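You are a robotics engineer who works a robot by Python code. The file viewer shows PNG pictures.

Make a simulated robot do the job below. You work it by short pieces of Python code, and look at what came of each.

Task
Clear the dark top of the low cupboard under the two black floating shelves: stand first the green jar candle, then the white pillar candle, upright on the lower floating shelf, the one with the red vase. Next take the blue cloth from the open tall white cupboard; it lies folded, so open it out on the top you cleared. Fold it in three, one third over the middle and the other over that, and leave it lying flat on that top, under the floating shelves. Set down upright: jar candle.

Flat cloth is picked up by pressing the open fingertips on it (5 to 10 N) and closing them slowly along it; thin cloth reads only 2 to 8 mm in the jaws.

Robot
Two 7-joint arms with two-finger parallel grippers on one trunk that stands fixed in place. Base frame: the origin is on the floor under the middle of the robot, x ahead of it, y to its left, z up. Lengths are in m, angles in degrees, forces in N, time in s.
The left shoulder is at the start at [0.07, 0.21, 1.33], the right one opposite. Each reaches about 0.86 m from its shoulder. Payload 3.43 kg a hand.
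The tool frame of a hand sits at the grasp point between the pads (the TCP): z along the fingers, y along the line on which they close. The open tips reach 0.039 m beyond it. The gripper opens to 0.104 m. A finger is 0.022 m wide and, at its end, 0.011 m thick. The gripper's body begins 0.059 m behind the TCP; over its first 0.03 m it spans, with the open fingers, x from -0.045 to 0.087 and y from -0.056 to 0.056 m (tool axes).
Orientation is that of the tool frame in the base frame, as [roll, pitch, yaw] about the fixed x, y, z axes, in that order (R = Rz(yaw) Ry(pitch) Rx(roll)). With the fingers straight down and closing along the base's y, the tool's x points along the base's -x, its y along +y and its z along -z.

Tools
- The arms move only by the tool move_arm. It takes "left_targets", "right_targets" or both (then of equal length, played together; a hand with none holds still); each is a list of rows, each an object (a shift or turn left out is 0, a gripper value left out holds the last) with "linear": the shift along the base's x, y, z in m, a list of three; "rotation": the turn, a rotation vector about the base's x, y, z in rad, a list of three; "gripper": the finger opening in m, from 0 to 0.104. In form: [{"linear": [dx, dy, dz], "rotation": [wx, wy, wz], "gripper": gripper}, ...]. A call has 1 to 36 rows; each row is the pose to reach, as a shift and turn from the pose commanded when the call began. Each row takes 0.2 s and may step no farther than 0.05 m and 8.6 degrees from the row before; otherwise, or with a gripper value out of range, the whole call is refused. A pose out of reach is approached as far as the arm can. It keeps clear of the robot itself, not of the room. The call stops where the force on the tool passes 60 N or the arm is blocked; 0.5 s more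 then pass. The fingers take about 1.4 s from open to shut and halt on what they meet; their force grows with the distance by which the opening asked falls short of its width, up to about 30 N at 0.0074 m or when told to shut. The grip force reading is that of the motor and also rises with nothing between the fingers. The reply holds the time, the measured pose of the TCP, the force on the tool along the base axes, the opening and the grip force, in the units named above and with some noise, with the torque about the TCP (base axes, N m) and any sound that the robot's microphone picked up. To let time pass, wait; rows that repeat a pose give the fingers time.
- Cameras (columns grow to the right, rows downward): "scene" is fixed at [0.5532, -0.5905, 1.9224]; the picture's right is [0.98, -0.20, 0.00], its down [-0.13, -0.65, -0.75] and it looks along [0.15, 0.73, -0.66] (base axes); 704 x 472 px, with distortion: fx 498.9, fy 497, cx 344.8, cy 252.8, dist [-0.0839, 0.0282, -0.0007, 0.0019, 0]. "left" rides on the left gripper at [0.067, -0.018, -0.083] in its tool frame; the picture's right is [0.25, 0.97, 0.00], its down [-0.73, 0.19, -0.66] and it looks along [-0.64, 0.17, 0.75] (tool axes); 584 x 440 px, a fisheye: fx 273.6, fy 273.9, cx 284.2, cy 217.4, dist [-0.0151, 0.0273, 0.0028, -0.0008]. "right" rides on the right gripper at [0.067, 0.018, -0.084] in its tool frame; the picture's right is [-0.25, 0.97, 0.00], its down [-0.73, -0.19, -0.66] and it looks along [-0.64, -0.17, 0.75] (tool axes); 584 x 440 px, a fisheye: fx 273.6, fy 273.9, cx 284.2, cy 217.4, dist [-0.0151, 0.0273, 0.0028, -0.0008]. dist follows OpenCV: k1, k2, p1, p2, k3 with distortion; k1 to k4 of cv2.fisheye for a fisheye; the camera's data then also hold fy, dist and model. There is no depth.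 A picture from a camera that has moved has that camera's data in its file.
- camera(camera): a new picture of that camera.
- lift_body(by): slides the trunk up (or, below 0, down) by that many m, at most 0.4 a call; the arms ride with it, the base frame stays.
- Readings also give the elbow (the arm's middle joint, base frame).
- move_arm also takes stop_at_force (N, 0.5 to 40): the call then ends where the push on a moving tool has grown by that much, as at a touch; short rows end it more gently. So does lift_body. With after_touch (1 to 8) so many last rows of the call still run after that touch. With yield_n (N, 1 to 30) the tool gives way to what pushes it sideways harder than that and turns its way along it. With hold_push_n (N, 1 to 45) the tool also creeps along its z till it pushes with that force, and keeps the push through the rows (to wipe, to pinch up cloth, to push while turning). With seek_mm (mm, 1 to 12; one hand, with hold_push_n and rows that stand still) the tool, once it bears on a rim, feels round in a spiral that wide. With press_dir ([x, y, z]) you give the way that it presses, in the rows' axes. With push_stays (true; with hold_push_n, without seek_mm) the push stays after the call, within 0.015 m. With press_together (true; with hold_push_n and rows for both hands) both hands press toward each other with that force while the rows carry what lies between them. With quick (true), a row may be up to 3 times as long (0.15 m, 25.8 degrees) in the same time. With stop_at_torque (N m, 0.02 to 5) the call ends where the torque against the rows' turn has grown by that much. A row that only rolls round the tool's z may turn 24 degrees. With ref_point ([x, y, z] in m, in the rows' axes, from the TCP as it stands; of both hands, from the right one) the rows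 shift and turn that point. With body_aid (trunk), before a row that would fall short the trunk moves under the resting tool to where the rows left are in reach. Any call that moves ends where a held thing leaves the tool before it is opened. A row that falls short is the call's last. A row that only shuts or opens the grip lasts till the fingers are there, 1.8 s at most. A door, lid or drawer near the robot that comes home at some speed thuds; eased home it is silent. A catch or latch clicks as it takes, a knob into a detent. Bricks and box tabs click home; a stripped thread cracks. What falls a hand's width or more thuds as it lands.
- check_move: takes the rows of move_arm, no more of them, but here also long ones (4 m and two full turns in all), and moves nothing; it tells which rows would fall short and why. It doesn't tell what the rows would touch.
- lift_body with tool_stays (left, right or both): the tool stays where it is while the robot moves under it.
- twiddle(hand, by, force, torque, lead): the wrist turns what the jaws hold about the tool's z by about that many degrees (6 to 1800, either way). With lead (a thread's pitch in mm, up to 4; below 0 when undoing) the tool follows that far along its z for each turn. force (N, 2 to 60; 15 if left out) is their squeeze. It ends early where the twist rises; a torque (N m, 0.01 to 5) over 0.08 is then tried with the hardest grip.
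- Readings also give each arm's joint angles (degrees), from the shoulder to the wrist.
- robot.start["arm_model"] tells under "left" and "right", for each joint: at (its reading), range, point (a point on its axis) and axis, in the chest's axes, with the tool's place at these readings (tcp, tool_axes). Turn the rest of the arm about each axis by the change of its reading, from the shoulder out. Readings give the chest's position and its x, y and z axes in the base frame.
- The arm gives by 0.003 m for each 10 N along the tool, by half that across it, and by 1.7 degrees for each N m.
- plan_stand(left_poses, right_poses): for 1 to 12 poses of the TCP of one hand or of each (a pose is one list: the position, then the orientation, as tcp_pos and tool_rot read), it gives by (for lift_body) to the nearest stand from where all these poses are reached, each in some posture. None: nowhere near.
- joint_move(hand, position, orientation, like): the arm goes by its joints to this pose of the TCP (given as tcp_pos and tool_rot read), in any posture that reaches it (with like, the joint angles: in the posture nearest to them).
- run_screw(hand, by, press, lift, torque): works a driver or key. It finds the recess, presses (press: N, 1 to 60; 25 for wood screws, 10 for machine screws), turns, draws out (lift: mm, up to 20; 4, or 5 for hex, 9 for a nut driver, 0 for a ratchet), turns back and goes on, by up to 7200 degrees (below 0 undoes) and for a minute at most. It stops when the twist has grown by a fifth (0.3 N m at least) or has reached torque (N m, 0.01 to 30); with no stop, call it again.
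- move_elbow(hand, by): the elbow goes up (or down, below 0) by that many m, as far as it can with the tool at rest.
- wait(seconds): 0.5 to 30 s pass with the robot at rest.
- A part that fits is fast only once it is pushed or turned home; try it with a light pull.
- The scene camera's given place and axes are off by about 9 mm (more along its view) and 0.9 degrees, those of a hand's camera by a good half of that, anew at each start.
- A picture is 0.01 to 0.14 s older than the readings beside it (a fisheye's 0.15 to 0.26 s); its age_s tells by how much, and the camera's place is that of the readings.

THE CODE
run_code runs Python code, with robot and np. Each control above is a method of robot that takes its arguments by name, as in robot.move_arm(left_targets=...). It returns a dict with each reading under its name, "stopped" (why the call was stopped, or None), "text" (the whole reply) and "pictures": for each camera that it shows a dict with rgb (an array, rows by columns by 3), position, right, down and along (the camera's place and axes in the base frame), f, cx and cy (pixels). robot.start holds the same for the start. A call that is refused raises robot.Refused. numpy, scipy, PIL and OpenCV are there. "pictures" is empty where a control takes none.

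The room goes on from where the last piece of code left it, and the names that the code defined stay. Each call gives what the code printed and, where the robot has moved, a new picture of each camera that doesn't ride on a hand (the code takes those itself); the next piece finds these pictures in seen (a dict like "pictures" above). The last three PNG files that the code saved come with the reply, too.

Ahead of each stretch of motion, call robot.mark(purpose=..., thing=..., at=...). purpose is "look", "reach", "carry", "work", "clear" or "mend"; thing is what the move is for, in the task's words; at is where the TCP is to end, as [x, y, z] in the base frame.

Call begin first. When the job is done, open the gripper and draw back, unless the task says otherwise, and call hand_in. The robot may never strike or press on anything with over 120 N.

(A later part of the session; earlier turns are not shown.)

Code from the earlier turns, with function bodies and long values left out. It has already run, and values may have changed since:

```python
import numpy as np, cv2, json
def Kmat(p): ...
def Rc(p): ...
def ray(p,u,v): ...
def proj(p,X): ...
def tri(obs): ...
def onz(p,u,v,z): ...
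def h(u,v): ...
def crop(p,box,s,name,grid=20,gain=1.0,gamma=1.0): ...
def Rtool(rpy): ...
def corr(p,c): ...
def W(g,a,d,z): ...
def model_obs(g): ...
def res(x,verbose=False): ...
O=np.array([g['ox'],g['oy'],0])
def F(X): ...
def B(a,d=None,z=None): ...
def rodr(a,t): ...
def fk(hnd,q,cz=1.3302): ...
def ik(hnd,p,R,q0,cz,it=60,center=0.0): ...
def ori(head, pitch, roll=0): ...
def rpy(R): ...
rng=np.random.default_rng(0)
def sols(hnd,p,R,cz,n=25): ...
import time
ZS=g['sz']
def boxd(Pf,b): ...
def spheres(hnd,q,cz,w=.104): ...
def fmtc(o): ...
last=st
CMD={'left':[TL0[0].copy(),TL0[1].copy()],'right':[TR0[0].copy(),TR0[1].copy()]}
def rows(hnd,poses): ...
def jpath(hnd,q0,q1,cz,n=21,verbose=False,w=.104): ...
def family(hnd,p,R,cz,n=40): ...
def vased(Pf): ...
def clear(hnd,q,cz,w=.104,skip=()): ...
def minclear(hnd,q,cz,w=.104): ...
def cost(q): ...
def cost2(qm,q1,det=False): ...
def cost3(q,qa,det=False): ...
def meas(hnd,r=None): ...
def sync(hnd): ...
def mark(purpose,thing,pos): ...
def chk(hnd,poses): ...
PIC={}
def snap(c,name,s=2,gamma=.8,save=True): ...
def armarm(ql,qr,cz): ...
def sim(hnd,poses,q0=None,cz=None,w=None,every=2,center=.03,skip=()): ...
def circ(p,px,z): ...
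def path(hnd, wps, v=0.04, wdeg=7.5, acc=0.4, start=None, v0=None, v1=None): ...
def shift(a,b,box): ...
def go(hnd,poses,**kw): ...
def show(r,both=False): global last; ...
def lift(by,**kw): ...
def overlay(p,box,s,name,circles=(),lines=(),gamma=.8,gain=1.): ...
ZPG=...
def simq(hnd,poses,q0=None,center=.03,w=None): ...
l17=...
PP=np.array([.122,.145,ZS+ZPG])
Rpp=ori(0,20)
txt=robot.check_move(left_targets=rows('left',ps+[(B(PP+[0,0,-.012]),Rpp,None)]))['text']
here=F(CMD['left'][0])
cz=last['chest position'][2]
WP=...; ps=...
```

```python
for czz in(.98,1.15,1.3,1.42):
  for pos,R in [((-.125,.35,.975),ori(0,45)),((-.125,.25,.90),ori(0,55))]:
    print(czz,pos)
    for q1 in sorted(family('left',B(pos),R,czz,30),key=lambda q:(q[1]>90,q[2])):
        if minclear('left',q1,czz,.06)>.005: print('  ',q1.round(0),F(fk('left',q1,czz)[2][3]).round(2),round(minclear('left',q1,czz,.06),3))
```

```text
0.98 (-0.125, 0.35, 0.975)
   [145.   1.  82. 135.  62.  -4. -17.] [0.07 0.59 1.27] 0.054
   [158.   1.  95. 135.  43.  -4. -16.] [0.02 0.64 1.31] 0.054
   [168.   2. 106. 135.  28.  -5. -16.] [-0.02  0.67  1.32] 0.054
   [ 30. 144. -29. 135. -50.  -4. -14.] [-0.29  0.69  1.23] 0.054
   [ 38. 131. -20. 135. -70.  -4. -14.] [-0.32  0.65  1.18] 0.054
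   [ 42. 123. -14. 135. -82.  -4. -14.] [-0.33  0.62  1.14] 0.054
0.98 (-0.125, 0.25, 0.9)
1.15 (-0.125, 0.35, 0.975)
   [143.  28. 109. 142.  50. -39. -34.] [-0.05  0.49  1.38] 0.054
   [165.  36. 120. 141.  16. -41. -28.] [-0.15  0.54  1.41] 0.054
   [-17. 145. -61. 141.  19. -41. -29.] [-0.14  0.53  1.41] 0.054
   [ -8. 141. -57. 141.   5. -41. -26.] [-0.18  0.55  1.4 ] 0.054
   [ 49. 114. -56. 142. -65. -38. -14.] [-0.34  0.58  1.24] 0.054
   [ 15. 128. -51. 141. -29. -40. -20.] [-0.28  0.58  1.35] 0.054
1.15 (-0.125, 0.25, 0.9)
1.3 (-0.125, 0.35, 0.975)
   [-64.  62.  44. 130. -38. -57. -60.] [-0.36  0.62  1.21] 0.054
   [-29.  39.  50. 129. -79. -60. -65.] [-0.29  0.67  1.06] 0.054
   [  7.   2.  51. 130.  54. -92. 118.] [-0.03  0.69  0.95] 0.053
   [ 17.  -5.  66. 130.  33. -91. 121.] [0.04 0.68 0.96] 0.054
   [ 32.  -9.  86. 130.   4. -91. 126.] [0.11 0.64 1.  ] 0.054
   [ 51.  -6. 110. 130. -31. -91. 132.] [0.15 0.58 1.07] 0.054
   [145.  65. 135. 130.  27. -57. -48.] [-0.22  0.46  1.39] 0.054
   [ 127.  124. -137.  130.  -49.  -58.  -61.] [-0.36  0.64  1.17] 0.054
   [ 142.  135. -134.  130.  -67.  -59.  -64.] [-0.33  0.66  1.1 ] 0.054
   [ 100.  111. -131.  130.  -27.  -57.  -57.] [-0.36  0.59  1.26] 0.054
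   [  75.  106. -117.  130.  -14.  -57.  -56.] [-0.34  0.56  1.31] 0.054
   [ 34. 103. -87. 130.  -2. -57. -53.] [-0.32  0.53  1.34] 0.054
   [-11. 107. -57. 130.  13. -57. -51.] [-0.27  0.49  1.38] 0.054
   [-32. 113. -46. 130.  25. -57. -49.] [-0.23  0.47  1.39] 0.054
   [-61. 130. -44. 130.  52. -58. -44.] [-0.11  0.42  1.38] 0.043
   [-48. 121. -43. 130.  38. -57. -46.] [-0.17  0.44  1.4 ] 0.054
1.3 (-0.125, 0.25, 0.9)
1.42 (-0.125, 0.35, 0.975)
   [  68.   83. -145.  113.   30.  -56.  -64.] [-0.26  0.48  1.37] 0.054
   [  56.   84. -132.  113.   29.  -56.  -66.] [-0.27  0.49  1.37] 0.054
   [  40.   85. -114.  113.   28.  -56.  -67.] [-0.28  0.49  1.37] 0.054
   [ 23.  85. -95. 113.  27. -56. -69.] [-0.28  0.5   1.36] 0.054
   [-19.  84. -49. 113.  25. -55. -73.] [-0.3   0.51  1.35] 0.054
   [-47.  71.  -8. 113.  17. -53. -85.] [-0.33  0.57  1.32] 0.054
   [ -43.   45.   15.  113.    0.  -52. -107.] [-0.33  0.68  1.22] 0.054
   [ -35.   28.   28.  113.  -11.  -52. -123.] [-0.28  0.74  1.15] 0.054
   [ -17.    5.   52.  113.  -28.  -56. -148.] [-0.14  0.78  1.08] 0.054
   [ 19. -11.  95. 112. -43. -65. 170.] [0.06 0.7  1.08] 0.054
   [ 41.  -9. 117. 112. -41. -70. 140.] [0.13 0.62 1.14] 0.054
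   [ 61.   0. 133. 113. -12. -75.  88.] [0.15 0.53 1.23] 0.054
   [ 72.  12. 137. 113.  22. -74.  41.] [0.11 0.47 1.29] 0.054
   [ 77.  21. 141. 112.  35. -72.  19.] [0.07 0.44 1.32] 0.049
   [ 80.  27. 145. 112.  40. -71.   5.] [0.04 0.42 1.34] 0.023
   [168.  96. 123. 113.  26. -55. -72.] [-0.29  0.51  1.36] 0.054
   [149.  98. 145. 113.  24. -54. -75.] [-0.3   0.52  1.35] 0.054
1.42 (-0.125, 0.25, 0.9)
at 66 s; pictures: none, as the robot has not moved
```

```python
def armclear(hnd,q,cz,w=.06):
    c=clear(hnd,q,cz,w); return min(c[k] for k in('upper','fore','wrist','hand'))
for czz in(.98,1.15,1.28,1.42):
  for pos,R in [((-.125,.25,.90),ori(0,55)),((-.125,.25,.90),ori(25,50))]:
    print(czz,F(R[:,2]+O).round(2))
    for q1 in sorted(family('left',B(pos),R,czz,30),key=lambda q:(q[1]>90,q[2])):
        c=armclear('left',q1,czz)
        if c[0]>.015 and q1[1]<90: print('  ',q1.round(0),F(fk('left',q1,czz)[2][3]).round(2),round(c[0],3),c[1])
```

```text
0.98 [-0.   -0.57 -0.82]
   [168.  26. 130. 114.   0.   4. -12.] [-0.11  0.57  1.28] 0.018 c3
0.98 [ 0.27 -0.58 -0.77]
   [133.  23.  90. 107.  78.  -5. -24.] [-0.    0.48  1.19] 0.018 c3
   [168.  30. 115. 111.  28.   7. -38.] [-0.14  0.56  1.27] 0.034 c3
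1.15 [-0.   -0.57 -0.82]
   [   5.   41.   26.  110.   70. -113.  139.] [-0.18  0.55  0.89] 0.02 side
   [  21.   19.   54.  114.    5. -107.  162.] [-0.05  0.56  0.85] 0.037 side
   [  50.   13.   89.  110.  -71. -113. -170.] [0.06 0.5  0.93] 0.039 side
1.15 [ 0.27 -0.58 -0.77]
   [-50.  66.  62. 107. -63. -21. -83.] [-0.34  0.58  1.06] 0.036 c3
   [  31.   18.   65.  110.   22. -113.  112.] [-0.01  0.54  0.87] 0.054 side
   [-64.  69.  68. 108. -55. -18. -80.] [-0.35  0.58  1.1 ] 0.034 c3
   [  39.   15.   75.  110.    0. -112.  120.] [0.02 0.52 0.89] 0.061 side
   [151.  50. 125. 110.  30. -13. -48.] [-0.17  0.47  1.32] 0.016 c3
   [168.  57. 126. 110.  14. -11. -54.] [-0.23  0.5   1.31] 0.02 c3
1.28 [-0.   -0.57 -0.82]
   [-36.  74.  19. 101. -44. -39. -59.] [-0.31  0.54  1.19] 0.016 c3
   [-20.  55.  30.  99. -61. -49. -76.] [-0.29  0.58  1.09] 0.033 c3
   [ -3.  35.  49.  96. -76. -65. -98.] [-0.2  0.6  1. ] 0.044 side
   [ 20.   9.  56. 102.  35. -85. 129.] [-0.01  0.61  0.96] 0.018 side
   [ 17.   8.  66. 103. -14. -85. 170.] [-0.02  0.62  0.95] 0.037 side
1.28 [ 0.27 -0.58 -0.77]
   [-43.  63.  33.  97. -36. -21. -98.] [-0.33  0.59  1.15] 0.049 c3
   [  -1.   31.   62.   90.  -81.  -49. -130.] [-0.19  0.61  0.99] 0.061 side
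   [ 34.  10.  76.  96.  45. -95.  76.] [0.03 0.55 1.  ] 0.03 side
   [ 45.  16. 112.  90. -82. -98. 163.] [0.02 0.51 1.04] 0.061 side
   [168.  81. 132.  99.   7. -16. -69.] [-0.28  0.49  1.31] 0.026 c3
1.42 [-0.   -0.57 -0.82]
   [  2.  71. -45.  81. -13. -32. -64.] [-0.26  0.51  1.29] 0.019 c3
   [-13.  61. -14.  80. -19. -35. -80.] [-0.27  0.55  1.24] 0.036 c3
   [ -15.   45.   12.   80.  -25.  -41. -104.] [-0.26  0.6   1.18] 0.044 side
   [ -12.   34.   26.   80.  -27.  -46. -123.] [-0.22  0.63  1.14] 0.044 side
   [   3.   13.   54.   80.  -18.  -56. -170.] [-0.1   0.66  1.08] 0.04 side
   [ 31.   2.  85.  81.  11. -59. 122.] [0.05 0.6  1.12] 0.028 side
1.42 [ 0.27 -0.58 -0.77]
   [  53.   73. -131.   75.   23.  -15.  -63.] [-0.22  0.46  1.33] 0.023 c3
   [  39.   75. -111.   75.   18.  -13.  -69.] [-0.24  0.48  1.32] 0.027 c3
   [ 21.  76. -85.  76.  13. -12. -76.] [-0.26  0.49  1.31] 0.032 c3
   [ -20.   64.  -15.   76.   -8.  -11. -101.] [-0.29  0.56  1.26] 0.05 c3
   [ -16.   39.   28.   73.  -35.  -22. -137.] [-0.25  0.63  1.16] 0.053 c3
   [ 13.  14.  81.  70. -48. -56. 164.] [-0.07  0.62  1.09] 0.061 side
   [ 20.  11.  90.  71. -43. -63. 149.] [-0.04  0.61  1.1 ] 0.061 side
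   [ 36.   9. 105.  76. -10. -72. 101.] [0.03 0.56 1.14] 0.061 side
   [ 44.  12. 110.  75.  16. -72.  69.] [0.05 0.52 1.17] 0.035 side
   [ 54.  20. 120.  72.  41. -64.  32.] [0.03 0.48 1.22] 0.016 c3
at 66 s; pictures: none, as the robot has not moved
```

```python
BACK=here+[.012,.135,.01]
ps0=[(CMD['left'][0],Rpp,.095)]+path('left',[(BACK,Rpp)],v=.04); q=simq('left',ps0); chk('left',ps0)
for czz in np.linspace(cz,1.36,9)[1:]:
    q,e=ik('left',B(BACK),Rpp,q,czz,center=.03); print(round(czz,2),q.round(0),round(e*1000),F(fk('left',q,czz)[2][3]).round(2),fmtc(clear('left',q,czz,.095)))
for WP in ([((.11,.36,1.16),ori(5,28)),((.0,.415,1.02),ori(8,40)),((-.12,.36,.965),ori(5,42)),((-.125,.25,.91),ori(3,55))],):
    ps=path('left',WP,v=.042,start=(B(BACK),Rpp)); print(len(ps)); sim('left',ps,q0=q,cz=1.36,every=1,w=.095)
```

```text
end [ 167.   27. -141.   88.  -82.   -7.  -12.] err 0 maxstep 9 arms 64 upper:97(side) fore:42(side) wrist:57(side) hand:54(shelf) fing:43(vase)
every row is in reach
1.03 [ 166.   29. -142.   98.  -82.  -11.   -3.] 0 [-0.09  0.58  1.33] upper:173(side) fore:167(side) wrist:98(side) hand:74(side) fing:62(side)
1.07 [ 164.   31. -143.  107.  -82.  -15.    5.] 0 [-0.09  0.56  1.37] upper:161(side) fore:160(side) wrist:98(side) hand:74(side) fing:62(side)
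1.12 [ 161.   32. -145.  114.  -82.  -20.   14.] 1 [-0.08  0.55  1.41] upper:146(side) fore:151(side) wrist:98(side) hand:74(side) fing:62(side)
1.17 [ 157.   34. -145.  118.  -82.  -25.   19.] 10 [-0.08  0.53  1.44] upper:125(side) fore:135(side) wrist:96(side) hand:75(side) fing:63(shelf)
1.22 [ 151.   36. -145.  121.  -82.  -30.   23.] 19 [-0.07  0.5   1.46] upper:103(side) fore:116(side) wrist:93(side) hand:75(side) fing:62(shelf)
1.26 [ 145.   38. -145.  123.  -82.  -35.   27.] 26 [-0.06  0.48  1.49] upper:81(side) fore:95(side) wrist:90(side) hand:75(side) fing:60(shelf)
1.31 [ 138.   40. -145.  123.  -82.  -41.   30.] 32 [-0.05  0.46  1.51] upper:60(side) fore:75(side) wrist:87(side) hand:73(side) fing:58(shelf)
1.36 [ 130.   40. -145.  122.  -82.  -48.   34.] 36 [-0.04  0.44  1.52] upper:40(side) fore:54(side) wrist:84(side) hand:70(side) fing:56(shelf)
16
0 [0.132 0.292 1.234] [ 129.   40. -145.  124.  -82.  -48.   35.] e39 el [-0.03  0.44  1.52] upper:39(side) fore:53(side) wrist:85(side) hand:70(side) fing:47(shelf) arms:99
1 [0.128 0.316 1.212] [ 128.   41. -145.  128.  -82.  -48.   38.] e45 el [-0.03  0.44  1.51] upper:37(side) fore:50(side) wrist:87(side) hand:67(side) fing:38(shelf) arms:102
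2 [0.119 0.344 1.183] [ 125.   42. -145.  133.  -82.  -49.   41.] e51 el [-0.04  0.43  1.5 ] upper:32(side) fore:44(side) wrist:87(side) hand:60(side) fing:49(side) arms:112
3 [0.106 0.365 1.151] [ 121.   44. -145.  136.  -82.  -54.   42.] e53 el [-0.04  0.42  1.47] upper:28(side) fore:36(side) wrist:84(side) hand:51(side) fing:39(side) arms:137
4 [0.088 0.382 1.118] [ 115.   49. -145.  138.  -82.  -60.   41.] e53 el [-0.06  0.41  1.44] upper:26(side) fore:34(side) wrist:79(side) hand:39(side) fing:22(side) arms:174
5 [0.066 0.397 1.086] [ 108.   53. -145.  140.  -82.  -68.   41.] e50 el [-0.09  0.41  1.41] upper:28(side) fore:44(side) wrist:81(side) hand:29(side) fing:4(side) arms:214
6 [0.04  0.408 1.056] [  91.   72. -144.  142.    3.  -93.  -51.] e0 el [-0.19  0.43  1.34] upper:105(c3) fore:111(c3) wrist:126(side) hand:74(side) fing:32(side) arms:282
7 [0.011 0.414 1.028] [  88.   76. -139.  140.  -21.  -88.  -32.] e0 el [-0.21  0.44  1.33] upper:109(c3) fore:112(c3) wrist:127(side) hand:74(side) fing:42(side) arms:282
8 [-0.024  0.412  1.007] [  84.   73. -136.  138.  -57.  -86.    6.] e0 el [-0.19  0.44  1.33] upper:98(c3) fore:102(c3) wrist:123(side) hand:72(side) fing:59(side) arms:282
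9 [-0.062  0.401  0.994] [  84.   65. -145.  134.  -82.  -89.   42.] e4 el [-0.15  0.42  1.32] upper:77(side) fore:87(c3) wrist:121(side) hand:79(side) fing:41(side) arms:282
10 [-0.097  0.384  0.982] [  80.   66. -145.  130.  -82.  -92.   44.] e24 el [-0.16  0.43  1.31] upper:79(c3) fore:82(c3) wrist:125(side) hand:93(side) fing:32(side) arms:282
11 [-0.12   0.358  0.963] [  76.   63. -145.  124.  -82.  -91.   48.] e47 el [-0.15  0.42  1.29] upper:69(c3) fore:72(c3) wrist:118(side) hand:84(side) fing:29(side) arms:282
12 [-0.123  0.322  0.942] [  76.   59. -145.  119.  -82.  -84.   50.] e79 el [-0.12  0.42  1.29] upper:53(side) fore:62(c3) wrist:96(side) hand:61(side) fing:19(side) arms:282
13 [-0.125  0.286  0.926] [  85.   88. -142.  104.   -3.  -39.  -53.] e0 el [-0.28  0.49  1.33] upper:143(c3) fore:26(c3) wrist:63(c3) hand:45(side) fing:29(c2) arms:282
14 [-0.125  0.262  0.915] [  81.   84. -136.   97.   -8.  -33.  -48.] e0 el [-0.26  0.48  1.33] upper:131(c3) fore:3(c3) wrist:52(side) hand:45(side) fing:17(c2) arms:282
15 [-0.125  0.25   0.91 ] [  77.   83. -131.   93.  -10.  -30.  -47.] e0 el [-0.25  0.47  1.33] upper:124(c3) fore:-5(c3) wrist:47(side) hand:45(side) fing:12(c2) arms:282
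at 66 s; pictures: scene
```

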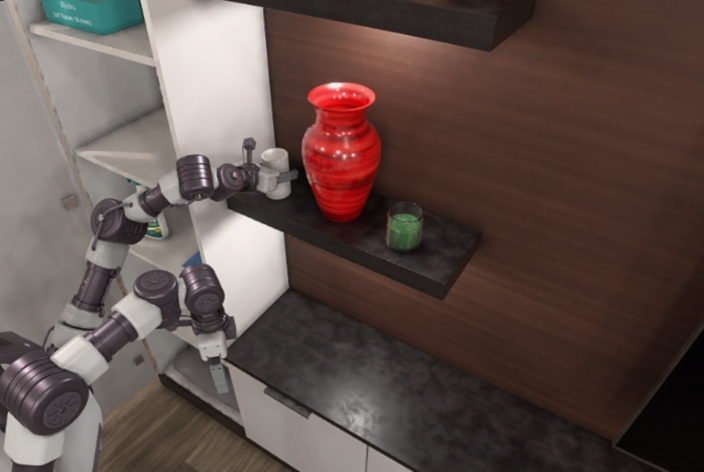

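```python
t0=time.time(); res_=[]
CZ2=1.35
tg=[]
for pos,R in [((-.125,.385,.975),ori(5,45)),((-.11,.41,.98),ori(15,45)),((-.08,.43,.99),ori(15,55))]:
    tg+=[(pos,q) for q in family('left',B(pos),R,CZ2,40) if q[1]<80 and -100<q[2]<50 and q[6]<0 and abs(q[4])<70]
print(len(tg)); 
for pos,q in tg: print(pos,q.round(0))
qb=simq('left',ps0)
for k in range(60):
    pos=(rng.uniform(.1,.22),rng.uniform(.33,.45),rng.uniform(.92,1.08)); hd=rng.uniform(0,50); pt=rng.uniform(25,65)
    ps=path('left',[((.165,.305,1.15),ori(hd*.4,20+(pt-20)*.2)),(pos,ori(hd,pt))],v=.06,wdeg=12,acc=1,start=(B(BACK),Rpp)); q=qb.copy(); ok=True; mc=9
    for p,R,_ in ps:
        q,e=ik('left',p,R,q,cz,center=.03,it=25); ok&=e<2e-3
        if not ok: break
        mc=min(mc,minclear('left',q,cz,.09))
    if not ok: continue
    for czz in np.linspace(cz,CZ2,9)[1:]:
        q,e=ik('left',p,R,q,czz,center=.03,it=25); ok&=e<2e-3; mc=min(mc,minclear('left',q,czz,.09))
    if not ok: continue
    for pos2,q1 in tg:
        m2=min(minclear('left',q+(q1-q)*s,CZ2,.06) for s in np.linspace(0,1,11))
        res_.append((round(min(mc,m2),3),round(m2,3),np.round(pos,2),round(hd),round(pt),q.round(0),pos2,q1.round(0)))
    if time.time()-t0>50: break
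res_.sort(key=lambda o:-o[1]); print(len(res_))
for o in res_[:15]: print(*o)
```

```text
4
(-0.125, 0.385, 0.975) [ -35.   23.   48.  128.  -49.  -55. -105.]
(-0.125, 0.385, 0.975) [-59.  49.  29. 128. -10. -54. -96.]
(-0.11, 0.41, 0.98) [ -41.   24.   49.  131.  -50.  -47. -106.]
(-0.08, 0.43, 0.99) [-54.  56.  37. 137. -55. -53. -62.]
end [ 167.   27. -141.   88.  -82.   -7.  -12.] err 0 maxstep 9 arms 64 upper:97(side) fore:42(side) wrist:57(side) hand:54(shelf) fing:43(vase)
152
0.03 0.069 [0.21 0.42 0.99] 17 47 [  96.   20. -140.  121.  -76.  -52.   48.] (-0.08, 0.43, 0.99) [-54.  56.  37. 137. -55. -53. -62.]
0.031 0.063 [0.21 0.37 1.06] 17 38 [ 104.   23. -142.  123.  -80.  -54.   49.] (-0.125, 0.385, 0.975) [-59.  49.  29. 128. -10. -54. -96.]
0.03 0.063 [0.21 0.42 0.99] 17 47 [  96.   20. -140.  121.  -76.  -52.   48.] (-0.125, 0.385, 0.975) [-59.  49.  29. 128. -10. -54. -96.]
0.03 0.061 [0.21 0.42 0.99] 17 47 [  96.   20. -140.  121.  -76.  -52.   48.] (-0.11, 0.41, 0.98) [ -41.   24.   49.  131.  -50.  -47. -106.]
0.027 0.059 [0.17 0.38 1.  ] 40 35 [  59.   68. -109.  123.   25.  -57. -100.] (-0.08, 0.43, 0.99) [-54.  56.  37. 137. -55. -53. -62.]
0.031 0.058 [0.21 0.37 1.06] 17 38 [ 104.   23. -142.  123.  -80.  -54.   49.] (-0.11, 0.41, 0.98) [ -41.   24.   49.  131.  -50.  -47. -106.]
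0.03 0.057 [0.18 0.45 1.  ] 8 58 [  99.   25. -137.  126.  -74.  -39.   50.] (-0.11, 0.41, 0.98) [ -41.   24.   49.  131.  -50.  -47. -106.]
0.03 0.055 [0.18 0.45 1.  ] 8 58 [  99.   25. -137.  126.  -74.  -39.   50.] (-0.125, 0.385, 0.975) [-59.  49.  29. 128. -10. -54. -96.]
0.026 0.055 [0.14 0.39 1.03] 38 54 [  93.   67. -117.  129.  -49.  -46.  -35.] (-0.08, 0.43, 0.99) [-54.  56.  37. 137. -55. -53. -62.]
0.031 0.054 [0.21 0.37 1.06] 17 38 [ 104.   23. -142.  123.  -80.  -54.   49.] (-0.08, 0.43, 0.99) [-54.  56.  37. 137. -55. -53. -62.]
0.03 0.052 [0.18 0.45 1.  ] 8 58 [  99.   25. -137.  126.  -74.  -39.   50.] (-0.08, 0.43, 0.99) [-54.  56.  37. 137. -55. -53. -62.]
0.028 0.05 [0.15 0.37 1.04] 37 45 [  86.   71. -114.  129.  -34.  -55.  -49.] (-0.08, 0.43, 0.99) [-54.  56.  37. 137. -55. -53. -62.]
0.03 0.045 [0.14 0.33 0.97] 42 32 [  61.   70. -119.  112.   33.  -42. -100.] (-0.08, 0.43, 0.99) [-54.  56.  37. 137. -55. -53. -62.]
0.031 0.044 [0.11 0.34 1.  ] 27 38 [  72.   73. -120.  123.   11.  -61.  -79.] (-0.08, 0.43, 0.99) [-54.  56.  37. 137. -55. -53. -62.]
0.027 0.042 [0.14 0.39 0.93] 38 60 [  76.   63. -115.  115.  -34.  -43.  -48.] (-0.125, 0.385, 0.975) [-59.  49.  29. 128. -10. -54. -96.]
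at 66 s; pictures: none, as the robot has not moved
```

```python
HALT=(.15,.375,1.03); Rh=ori(36,44)
ps=[(CMD['left'][0],Rpp,.095)]+path('left',[(here+[.005,.11,.01],Rpp),((.16,.305,1.17),ori(13,23)),(HALT,Rh)],v=.04); q=sim('left',ps,every=2,w=.095)
for czz in np.linspace(cz,CZ2,9)[1:]:
    q,e=ik('left',B(HALT),Rh,q,czz,center=.03); print(round(czz,2),q.round(0),round(e*1000),F(fk('left',q,czz)[2][3]).round(2),fmtc(clear('left',q,czz,.095)))
txt=robot.check_move(left_targets=rows('left',ps))['text']; print(txt)
if 'every row' in txt:
    mark('clear','white pillar candle',HALT); go('left',ps)
```

```text
0 [0.121 0.144 1.235] [ 148.   35. -126.   57.  -74.  -20.  -42.] e0 el [-0.05  0.51  1.23] upper:97(side) fore:42(side) wrist:57(side) hand:54(shelf) fing:43(vase) arms:151
2 [0.121 0.188 1.242] [ 153.   35. -124.   67.  -82.  -21.  -34.] e0 el [-0.07  0.52  1.24] upper:112(side) fore:69(side) wrist:65(side) hand:62(side) fing:51(side) arms:124
4 [0.128 0.262 1.243] [ 165.   30. -138.   85.  -82.  -10.  -17.] e0 el [-0.09  0.57  1.28] upper:168(side) fore:144(side) wrist:84(side) hand:67(side) fing:56(side) arms:81
6 [0.157 0.297 1.186] [ 165.   36. -132.  102.  -82.  -12.   -9.] e0 el [-0.11  0.56  1.26] upper:150(c3) fore:159(side) wrist:107(side) hand:89(side) fing:27(shelf) arms:86
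8 [0.16  0.331 1.124] [ 164.   44. -127.  115.  -82.   -7.  -10.] e0 el [-0.14  0.53  1.23] upper:124(c3) fore:150(c3) wrist:108(side) hand:89(side) fing:56(shelf) arms:108
10 [0.155 0.362 1.061] [ 160.   53. -121.  123.  -82.   -1.  -15.] e0 el [-0.17  0.5   1.19] upper:98(c3) fore:121(c3) wrist:104(side) hand:88(side) fing:78(side) arms:125
12 [0.15  0.375 1.03 ] [ 157.   57. -117.  126.  -82.    2.  -18.] e0 el [-0.18  0.49  1.17] upper:88(c3) fore:108(c3) wrist:100(side) hand:86(side) fing:76(side) arms:124
1.02 [ 152.   60. -117.  132.  -81.   -5.  -14.] 0 [-0.18  0.48  1.19] upper:72(c3) fore:92(c3) wrist:100(side) hand:86(side) fing:76(side)
1.07 [ 145.   63. -117.  136.  -80.  -12.  -11.] 0 [-0.18  0.46  1.22] upper:59(c3) fore:78(c3) wrist:100(side) hand:86(side) fing:76(side)
1.12 [ 137.   64. -117.  139.  -78.  -21.  -10.] 0 [-0.17  0.45  1.24] upper:50(c3) fore:70(c3) wrist:100(side) hand:86(side) fing:76(side)
1.16 [ 128.   65. -118.  140.  -75.  -30.  -10.] 0 [-0.17  0.44  1.26] upper:45(c3) fore:67(c3) wrist:100(side) hand:86(side) fing:76(side)
1.21 [ 118.   67. -118.  139.  -70.  -40.  -14.] 0 [-0.16  0.43  1.28] upper:47(c3) fore:69(c3) wrist:100(side) hand:86(side) fing:76(side)
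1.26 [ 107.   68. -118.  137.  -62.  -48.  -22.] 0 [-0.16  0.42  1.29] upper:53(c3) fore:69(side) wrist:100(side) hand:86(side) fing:76(side)
1.3 [  95.   70. -115.  133.  -48.  -54.  -35.] 0 [-0.17  0.43  1.3 ] upper:65(c3) fore:62(side) wrist:100(side) hand:86(side) fing:76(side)
1.35 [  82.   71. -113.  128.  -29.  -57.  -53.] 0 [-0.18  0.43  1.32] upper:82(c3) fore:51(side) wrist:100(side) hand:86(side) fing:76(side)
every row is in reach
t 69.8 stop: None chest z 0.9774
left F [0.1488 0.3755 1.0307] rpy [-179.9, -45.8, 8.7] f [0.2, 0.3, 0.9] m [-0.03, -0.01, 0.0] w 0.0944 g 0.1 q [164.4, 54.9, -127.0, 126.8, -76.3, 2.9, -16.8] el [-0.19  0.51  1.19]
cmd-meas [ 1.2189 -0.5024 -0.7   ] [-0.  -0.2  0.1]
at 70 s; pictures: scene
```

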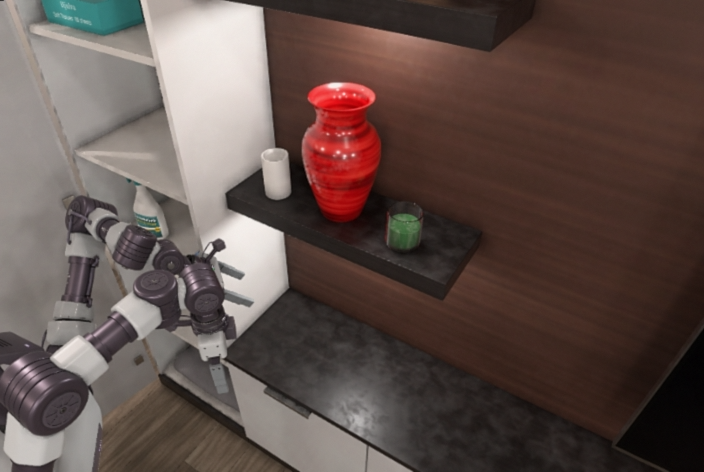

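```python
mark('reach','blue cloth',(-.12,.25,.9))
lift(.37,tool_stays='left')
cz=last['chest position'][2]; qa=np.array(last['left_joint angles'])
tg=[]
for pos,R in [((-.125,.385,.975),ori(5,45)),((-.11,.41,.98),ori(15,45)),((-.09,.43,.985),ori(15,50)),((-.10,.44,.95),ori(10,40))]:
    for qi in ([-35,23,48,128,-49,-55,-105],[-55,49,29,128,-10,-54,-96],[-50,60,20,130,-20,-50,-80],[-45,35,40,128,-30,-55,-100]):
        q,e=ik('left',B(pos),R,qi,cz)
        if e<1e-3: print(pos,q.round(0),F(fk('left',q,cz)[2][3]).round(2),[float(x) if not isinstance(x,tuple) else (float(x[0]),x[1]) for x in jpath('left',qa,q,cz,w=.09)])
```

```text
t 75.8 stop: None chest z 1.3473
left F [0.1491 0.3752 1.0304] rpy [-179.8, -45.8, 8.7] f [0.3, 0.2, -1.0] m [0.02, 0.01, 0.0] w 0.0944 g 0.1 q [99.2, 66.3, -135.8, 129.6, -22.6, -58.0, -48.8] el [-0.16  0.42  1.35]
right F [0.3144 0.5947 1.4625] rpy [-179.9, 0.0, -179.9] f [-0.8, 1.3, 0.4] m [0.02, 0.0, 0.02] w 0.1039 g 0.1 q [161.2, -13.4, -137.6, 72.7, -30.3, 83.7, -166.2] el [0.27 0.89 1.66]
(-0.125, 0.385, 0.975) [ -35.   24.   48.  128.  -50.  -56. -103.] [-0.28  0.76  1.08] [0.225, 0.0, (-0.007, 'fing/side'), 0.743]
(-0.125, 0.385, 0.975) [-59.  48.  30. 129. -12. -54. -95.] [-0.37  0.69  1.21] [0.151, 0.028, (0.035, 'fing/side'), 0.546]
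(-0.125, 0.385, 0.975) [-59.  49.  30. 129. -11. -54. -95.] [-0.37  0.69  1.21] [0.15, 0.029, (0.035, 'fing/side'), 0.542]
(-0.125, 0.385, 0.975) [-47.  35.  39. 129. -32. -55. -99.] [-0.33  0.74  1.14] [0.188, 0.01, (0.016, 'fing/side'), 0.639]
(-0.11, 0.41, 0.98) [ -40.   24.   50.  132.  -52.  -47. -105.] [-0.3   0.78  1.09] [0.236, 0.0, (0.019, 'fing/side'), 0.731]
(-0.11, 0.41, 0.98) [ -64.   46.   32.  132.  -11.  -47. -103.] [-0.38  0.71  1.22] [0.177, 0.029, (0.047, 'upper/c3'), 0.563]
(-0.11, 0.41, 0.98) [ -63.   46.   32.  132.  -11.  -47. -103.] [-0.38  0.71  1.22] [0.178, 0.028, (0.047, 'upper/c3'), 0.565]
(-0.11, 0.41, 0.98) [ -52.   34.   41.  132.  -33.  -47. -104.] [-0.34  0.76  1.15] [0.208, 0.011, (0.037, 'fing/side'), 0.646]
(-0.09, 0.43, 0.985) [-42.  33.  45. 137. -64. -52. -83.] [-0.32  0.73  1.12] [0.199, 0.003, (0.041, 'upper/c3'), 0.606]
(-0.09, 0.43, 0.985) [-64.  52.  33. 137. -23. -53. -87.] [-0.37  0.68  1.24] [0.16, 0.028, (0.05, 'upper/c3'), 0.493]
(-0.09, 0.43, 0.985) [-64.  53.  33. 137. -23. -53. -87.] [-0.37  0.67  1.24] [0.16, 0.028, (0.05, 'upper/c3'), 0.493]
(-0.09, 0.43, 0.985) [-53.  42.  39. 137. -44. -53. -85.] [-0.36  0.71  1.18] [0.179, 0.014, (0.045, 'upper/c3'), 0.547]
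(-0.1, 0.44, 0.95) [ -35.    2.   48.  131.  -33.  -47. -137.] [-0.2   0.87  1.05] [0.331, -0.0, (0.025, 'upper/side'), 0.958]
(-0.1, 0.44, 0.95) [ -53.   27.   20.  132.   10.  -47. -135.] [-0.33  0.8   1.14] [0.248, 0.006, (0.04, 'upper/c3'), 0.704]
(-0.1, 0.44, 0.95) [ -52.   26.   21.  132.    7.  -47. -135.] [-0.33  0.81  1.13] [0.253, 0.006, (0.039, 'upper/c3'), 0.718]
(-0.1, 0.44, 0.95) [ -45.   13.   34.  132.  -13.  -47. -136.] [-0.27  0.85  1.09] [0.294, 0.0, (0.037, 'upper/side'), 0.839]
at 76 s; pictures: scene
```

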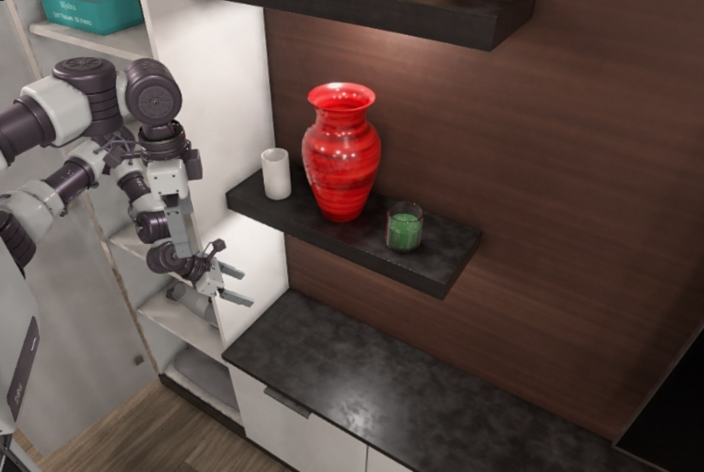

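```python
VP=(-.12,.39,.97); RV=ori(8,45)
q1,e=ik('left',B(VP),RV,[-56,46,32,129,-17,-54,-96],cz); print(jpath('left',qa,q1,cz,n=11,verbose=True,w=.095))
ps=path('left',[((-.125,.3,.945),ori(3,50)),((-.125,.25,.905),ori(0,55))],start=(B(VP),RV)); sim('left',ps,q0=q1,every=1,w=.06);
```

```text
0.0 [0.148 0.379 1.031] [0.48 0.34 1.03] [  99.   66. -136.  130.  -23.  -58.  -49.] upper:85(side) fore:56(side) wrist:102(side) hand:87(side) fing:76(side)
0.1 [0.193 0.418 1.017] [0.48 0.28 1.02] [  84.   64. -119.  129.  -22.  -57.  -54.] upper:69(c3) fore:64(side) wrist:145(side) hand:133(side) fing:129(side)
0.2 [0.227 0.456 1.007] [0.48 0.23 1.01] [  68.   62. -102.  129.  -21.  -57.  -59.] upper:50(c3) fore:60(c3) wrist:180(side) hand:172(side) fing:174(side)
0.3 [0.25  0.485 1.001] [0.47 0.19 1.  ] [ 53.  60. -86. 129. -20. -56. -64.] upper:45(c3) fore:56(c3) wrist:202(side) hand:199(side) fing:206(side)
0.4 [0.259 0.499 0.997] [0.47 0.18 1.  ] [ 37.  57. -69. 129. -20. -55. -69.] upper:58(c3) fore:78(c3) wrist:211(side) hand:210(side) fing:221(side)
0.5 [0.25  0.498 0.991] [0.46 0.18 0.99] [ 22.  55. -52. 129. -19. -55. -75.] upper:89(c3) fore:114(c3) wrist:204(side) hand:203(side) fing:214(side)
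0.6 [0.222 0.482 0.98 ] [0.46 0.22 0.98] [  6.  53. -36. 129. -18. -54. -80.] upper:130(c3) fore:127(side) wrist:183(side) hand:171(side) fing:186(side)
0.7 [0.169 0.457 0.965] [0.44 0.27 0.97] [-10.  51. -19. 129. -17. -53. -85.] upper:176(c3) fore:130(side) wrist:154(side) hand:118(side) fing:138(side)
0.8 [0.091 0.43  0.952] [0.4  0.34 0.95] [-25.  48.  -2. 129. -17. -53. -90.] upper:154(lside) fore:145(side) wrist:117(side) hand:61(side) fing:72(side)
0.9 [-0.008  0.407  0.95 ] [0.35 0.43 0.95] [-41.  46.  14. 129. -16. -52. -95.] upper:111(lside) fore:124(lside) wrist:103(side) hand:48(side) fing:39(side)
1.0 [-0.12  0.39  0.97] [0.28 0.52 0.97] [ -56.   44.   31.  128.  -15.  -52. -100.] upper:75(lside) fore:88(lside) wrist:131(side) hand:88(c3) fing:49(side)
(np.float64(0.167), np.float64(0.02), (np.float64(0.039), 'fing/side'), np.float64(0.573))
0 [-0.121  0.375  0.969] [-54.  46.  32. 126. -20. -51. -95.] e0 el [-0.36  0.7   1.19] upper:78(lside) fore:92(lside) wrist:119(side) hand:81(c3) fing:56(side) arms:282
1 [-0.123  0.345  0.962] [-50.  51.  32. 120. -27. -50. -88.] e0 el [-0.35  0.66  1.19] upper:87(lside) fore:99(lside) wrist:96(side) hand:62(side) fing:51(side) arms:282
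2 [-0.125  0.309  0.949] [-43.  55.  28. 112. -33. -48. -82.] e0 el [-0.34  0.63  1.19] upper:102(lside) fore:72(c3) wrist:64(c3) hand:46(side) fing:52(side) arms:282
3 [-0.125  0.277  0.93 ] [-34.  58.  22. 103. -37. -46. -79.] e0 el [-0.32  0.6   1.18] upper:121(lside) fore:42(c3) wrist:46(c3) hand:45(side) fing:33(c2) arms:282
4 [-0.125  0.258  0.914] [-27.  59.  16.  96. -38. -44. -79.] e0 el [-0.3   0.58  1.18] upper:135(lside) fore:35(c3) wrist:49(c3) hand:44(side) fing:16(c2) arms:282
5 [-0.125  0.25   0.905] [-23.  59.  13.  93. -38. -43. -79.] e0 el [-0.3   0.57  1.17] upper:143(lside) fore:32(c3) wrist:53(c3) hand:44(side) fing:7(c2) arms:282
at 76 s; pictures: none, as the robot has not moved
```

```python
def swivel(hnd,q,cz,dz,pose=None):
    p,R=pose or fk(hnd,q,cz)[:2]; q=np.array(q,float); z0=fk(hnd,q,cz)[2][3][2]; out=[]
    for i in range(300):
        t,Rt,pts,axs=fk(hnd,q,cz)
        if (pts[3][2]-z0-dz)*np.sign(dz)>=0: break
        J=np.r_[np.cross(axs,t-pts).T,axs.T]; n=np.linalg.svd(J)[2][-1]
        de=(np.cross(axs[:3],pts[3]-pts[:3]).T@n[:3])[2]; n*=np.sign(de*dz)
        qn,e=ik(hnd,p,R,q+n*2,cz)
        if abs(qn-q).max()<.1: break
        q=qn; out.append(q)
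    return q,out
for dz in(-.1,-.16,-.22):
    qs,o=swivel('left',qa,cz,dz); print(dz,qs.round(0),F(fk('left',qs,cz)[2][3]).round(2),round(min(minclear('left',x,cz,.095) for x in o),3))
    ps=path('left',[((.02,.42,1.0),ori(22,46),.08),(VP,RV,.06),((-.125,.3,.945),ori(3,50)),((-.125,.25,.905),ori(0,55))]); sim('left',ps,q0=qs,every=2)
```

```text
-0.1 [ 42.  70. -61. 129. -48. -59. -54.] [-0.2   0.45  1.25] 0.054
0 [0.137 0.383 1.027] [ 40.  72. -61. 131. -45. -60. -54.] e0 el [-0.21  0.46  1.25] upper:75(c3) fore:57(side) wrist:100(side) hand:80(side) fing:69(side) arms:272
2 [0.078 0.41  1.013] [ 28.  79. -62. 137. -27. -67. -60.] e0 el [-0.25  0.48  1.27] upper:101(c3) fore:90(side) wrist:108(side) hand:67(side) fing:45(side) arms:282
4 [0.006 0.42  0.997] [   2.   85.  -64.  138.   34.  -65. -102.] e0 el [-0.29  0.5   1.29] upper:124(c3) fore:138(c3) wrist:117(side) hand:60(side) fing:39(side) arms:282
6 [-0.067  0.411  0.985] [  -7.   91.  -70.  135.   50.  -56. -102.] e0 el [-0.29  0.5   1.33] upper:134(lside) fore:151(c3) wrist:125(side) hand:79(side) fing:56(side) arms:282
8 [-0.122  0.378  0.966] [ -8.  96. -70. 126.  37. -53. -79.] e0 el [-0.29  0.5   1.35] upper:136(lside) fore:133(c3) wrist:121(side) hand:85(c3) fing:58(side) arms:282
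10 [-0.125  0.306  0.948] [  0.  94. -58. 112.  -1. -44. -53.] e0 el [-0.29  0.5   1.35] upper:142(lside) fore:40(c3) wrist:68(c3) hand:46(side) fing:51(c2) arms:282
12 [-0.125  0.258  0.914] [  6.  86. -51.  97. -18. -35. -51.] e0 el [-0.28  0.49  1.3 ] upper:129(c3) fore:4(c3) wrist:46(side) hand:44(side) fing:16(c2) arms:282
13 [-0.125  0.25   0.905] [  7.  84. -50.  94. -20. -33. -52.] e0 el [-0.28  0.49  1.29] upper:122(c3) fore:4(c3) wrist:43(side) hand:44(side) fing:7(c2) arms:282
-0.16 [ 21.  62. -29. 129. -62. -60. -57.] [-0.2   0.48  1.19] 0.053
0 [0.137 0.383 1.027] [ 18.  64. -30. 130. -59. -60. -56.] e0 el [-0.21  0.48  1.2 ] upper:84(c3) fore:56(side) wrist:100(side) hand:80(side) fing:69(side) arms:272
2 [0.078 0.41  1.013] [  3.  73. -28. 137. -44. -66. -56.] e0 el [-0.26  0.5   1.23] upper:105(c3) fore:88(side) wrist:108(side) hand:67(side) fing:45(side) arms:282
4 [0.006 0.42  0.997] [-42.  67.   5. 138.  -9. -66. -89.] e0 el [-0.33  0.58  1.23] upper:114(lside) fore:122(lside) wrist:117(side) hand:60(side) fing:39(side) arms:282
6 [-0.067  0.411  0.985] [-58.  54.  23. 135.  -7. -56. -99.] e0 el [-0.36  0.66  1.22] upper:79(lside) fore:87(lside) wrist:125(side) hand:79(side) fing:56(side) arms:282
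8 [-0.122  0.378  0.966] [-59.  51.  29. 126. -13. -51. -94.] e0 el [-0.37  0.68  1.21] upper:74(lside) fore:84(lside) wrist:121(side) hand:85(c3) fing:58(side) arms:282
10 [-0.125  0.306  0.948] [-46.  61.  25. 112. -28. -47. -77.] e0 el [-0.34  0.61  1.22] upper:101(lside) fore:65(c3) wrist:63(c3) hand:46(side) fing:51(c2) arms:282
12 [-0.125  0.258  0.914] [-28.  64.  11.  96. -34. -41. -73.] e0 el [-0.31  0.56  1.2 ] upper:135(lside) fore:27(c3) wrist:49(c3) hand:44(side) fing:16(c2) arms:282
13 [-0.125  0.25   0.905] [-24.  64.   8.  93. -35. -40. -74.] e0 el [-0.3   0.56  1.2 ] upper:143(lside) fore:27(c3) wrist:51(side) hand:44(side) fing:7(c2) arms:282
-0.22 [ 12.  50.  -9. 129. -78. -61. -59.] [-0.18  0.51  1.13] 0.052
0 [0.137 0.383 1.027] [ 10.  54. -11. 130. -73. -61. -58.] e0 el [-0.2   0.51  1.14] upper:113(c3) fore:56(side) wrist:100(side) hand:80(side) fing:69(side) arms:272
2 [0.078 0.41  1.013] [ -4.  62.  -9. 137. -63. -66. -52.] e0 el [-0.26  0.53  1.18] upper:125(c3) fore:88(side) wrist:108(side) hand:67(side) fing:45(side) arms:282
4 [0.006 0.42  0.997] [-32.  49.  20. 139. -50. -65. -77.] e0 el [-0.31  0.64  1.14] upper:127(lside) fore:132(c3) wrist:117(side) hand:60(side) fing:39(side) arms:282
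6 [-0.067  0.411  0.985] [-41.  33.  37. 135. -44. -56. -97.] e0 el [-0.32  0.73  1.12] upper:114(lside) fore:135(lside) wrist:125(side) hand:79(side) fing:56(side) arms:282
8 [-0.122  0.378  0.966] [ -40.   30.   43.  126.  -42.  -53. -102.] e0 el [-0.31  0.75  1.11] upper:121(lside) fore:143(lside) wrist:121(side) hand:85(c3) fing:58(side) arms:282
10 [-0.125  0.306  0.948] [-30.  40.  37. 111. -46. -53. -95.] e0 el [-0.3   0.67  1.11] upper:134(lside) fore:86(c3) wrist:62(c3) hand:46(side) fing:51(c2) arms:282
12 [-0.125  0.258  0.914] [-20.  45.  29.  95. -46. -50. -95.] e0 el [-0.27  0.61  1.11] upper:158(lside) fore:49(c3) wrist:48(c3) hand:44(side) fing:16(c2) arms:282
13 [-0.125  0.25   0.905] [-18.  46.  27.  92. -45. -50. -96.] e0 el [-0.27  0.61  1.11] upper:162(lside) fore:43(c3) wrist:53(c3) hand:44(side) fing:7(c2) arms:282
at 76 s; pictures: none, as the robot has not moved
```

```python
show(robot.move_elbow(hand='left',by=-.2)); CMD['left'][0]=meas('left')[0]
VP=(-.12,.385,.955); RV=ori(6,42)
ps=path('left',[((.02,.422,.995),ori(22,44),.085),(VP,RV,.07)]); q=simq('left',ps)
txt=robot.check_move(left_targets=rows('left',ps))['text']; print(txt)
if 'every row' in txt and last['left_elbow'][2]<1.2:
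    go('left',ps); c1=snap('left','c1')
```

```text
t 78.8 stop: None chest z 1.3486
left F [0.1486 0.3753 1.0303] rpy [-179.9, -45.7, 8.7] f [-0.1, 0.6, 0.2] m [0.0, 0.02, 0.02] w 0.0944 g 0.1 q [14.0, 55.5, -15.8, 128.7, -70.4, -60.2, -59.2] el [-0.19  0.5   1.16]
end [ -39.   21.   40.  125.  -26.  -52. -122.] err 0 maxstep 19 arms 273 upper:103(c3) fore:57(side) wrist:100(side) hand:65(side) fing:35(side)
every row is in reach
t 81.2 stop: None chest z 1.3479
left F [-0.12    0.3851  0.9538] rpy [179.9, -47.5, 38.9] f [0.2, -0.2, 0.1] m [0.0, 0.0, 0.02] w 0.0702 g 0.0 q [-36.1, 17.5, 43.9, 126.1, -32.1, -52.5, -122.1] el [-0.26  0.8   1.07]
cmd-meas [ 0.0339 -0.0626  1.2   ] [ 0.4 -0.3  0. ]
at 81 s; pictures: scene, c1.png
```

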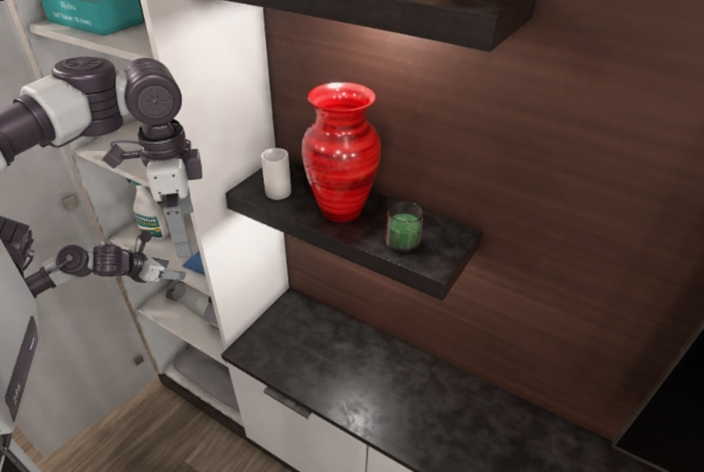

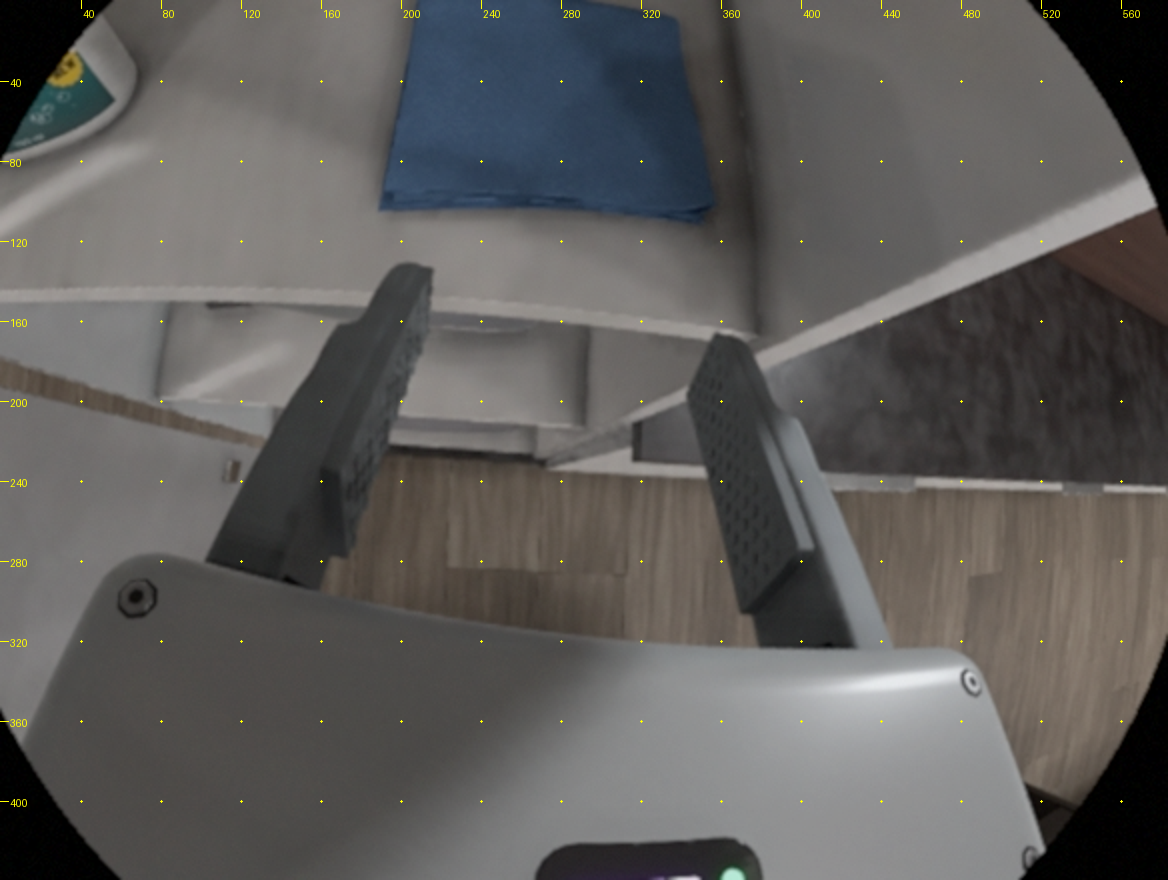

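```python
def snapn(c,name,n=8):
    acc=[]; 
    for i in range(n):
        p=robot.camera(camera=c)['pictures'][c]; acc.append(p['rgb'].astype(np.float32))
    p=dict(p); p['rgb']=np.mean(acc,0); PIC[name]=p; return p
def zoom(p,box,s,name,lo=None,hi=None,grid=20,gray=False,sharp=0):
    a=np.array(p['rgb'],np.float32); x0,y0,x1,y1=box
    if sharp: a=a+sharp*(a-cv2.GaussianBlur(a,(0,0),1.2))
    if gray: a=np.repeat(a[...,2:3],3,2)
    lo=np.percentile(a[y0:y1,x0:x1],.3) if lo is None else lo; hi=np.percentile(a[y0:y1,x0:x1],99.7) if hi is None else hi
    crop(np.clip((a-lo)/(hi-lo),0,1)*255,box,s,name,grid=grid)
c1=snapn('left','c1'); print(robot.camera(camera='left').get('clock'))
zoom(c1,(180,0,370,125),7,'a.png',lo=15,hi=130,sharp=1.0)
zoom(c1,(180,75,370,125),8,'b.png',lo=40,hi=110,gray=True,sharp=1.5)
s=snapn('scene','sc1'); zoom(s,(170,240,220,290),16,'c.png',grid=10,sharp=1)
```

```text
None
at 81 s; pictures: a.png, b.png, c.png
```

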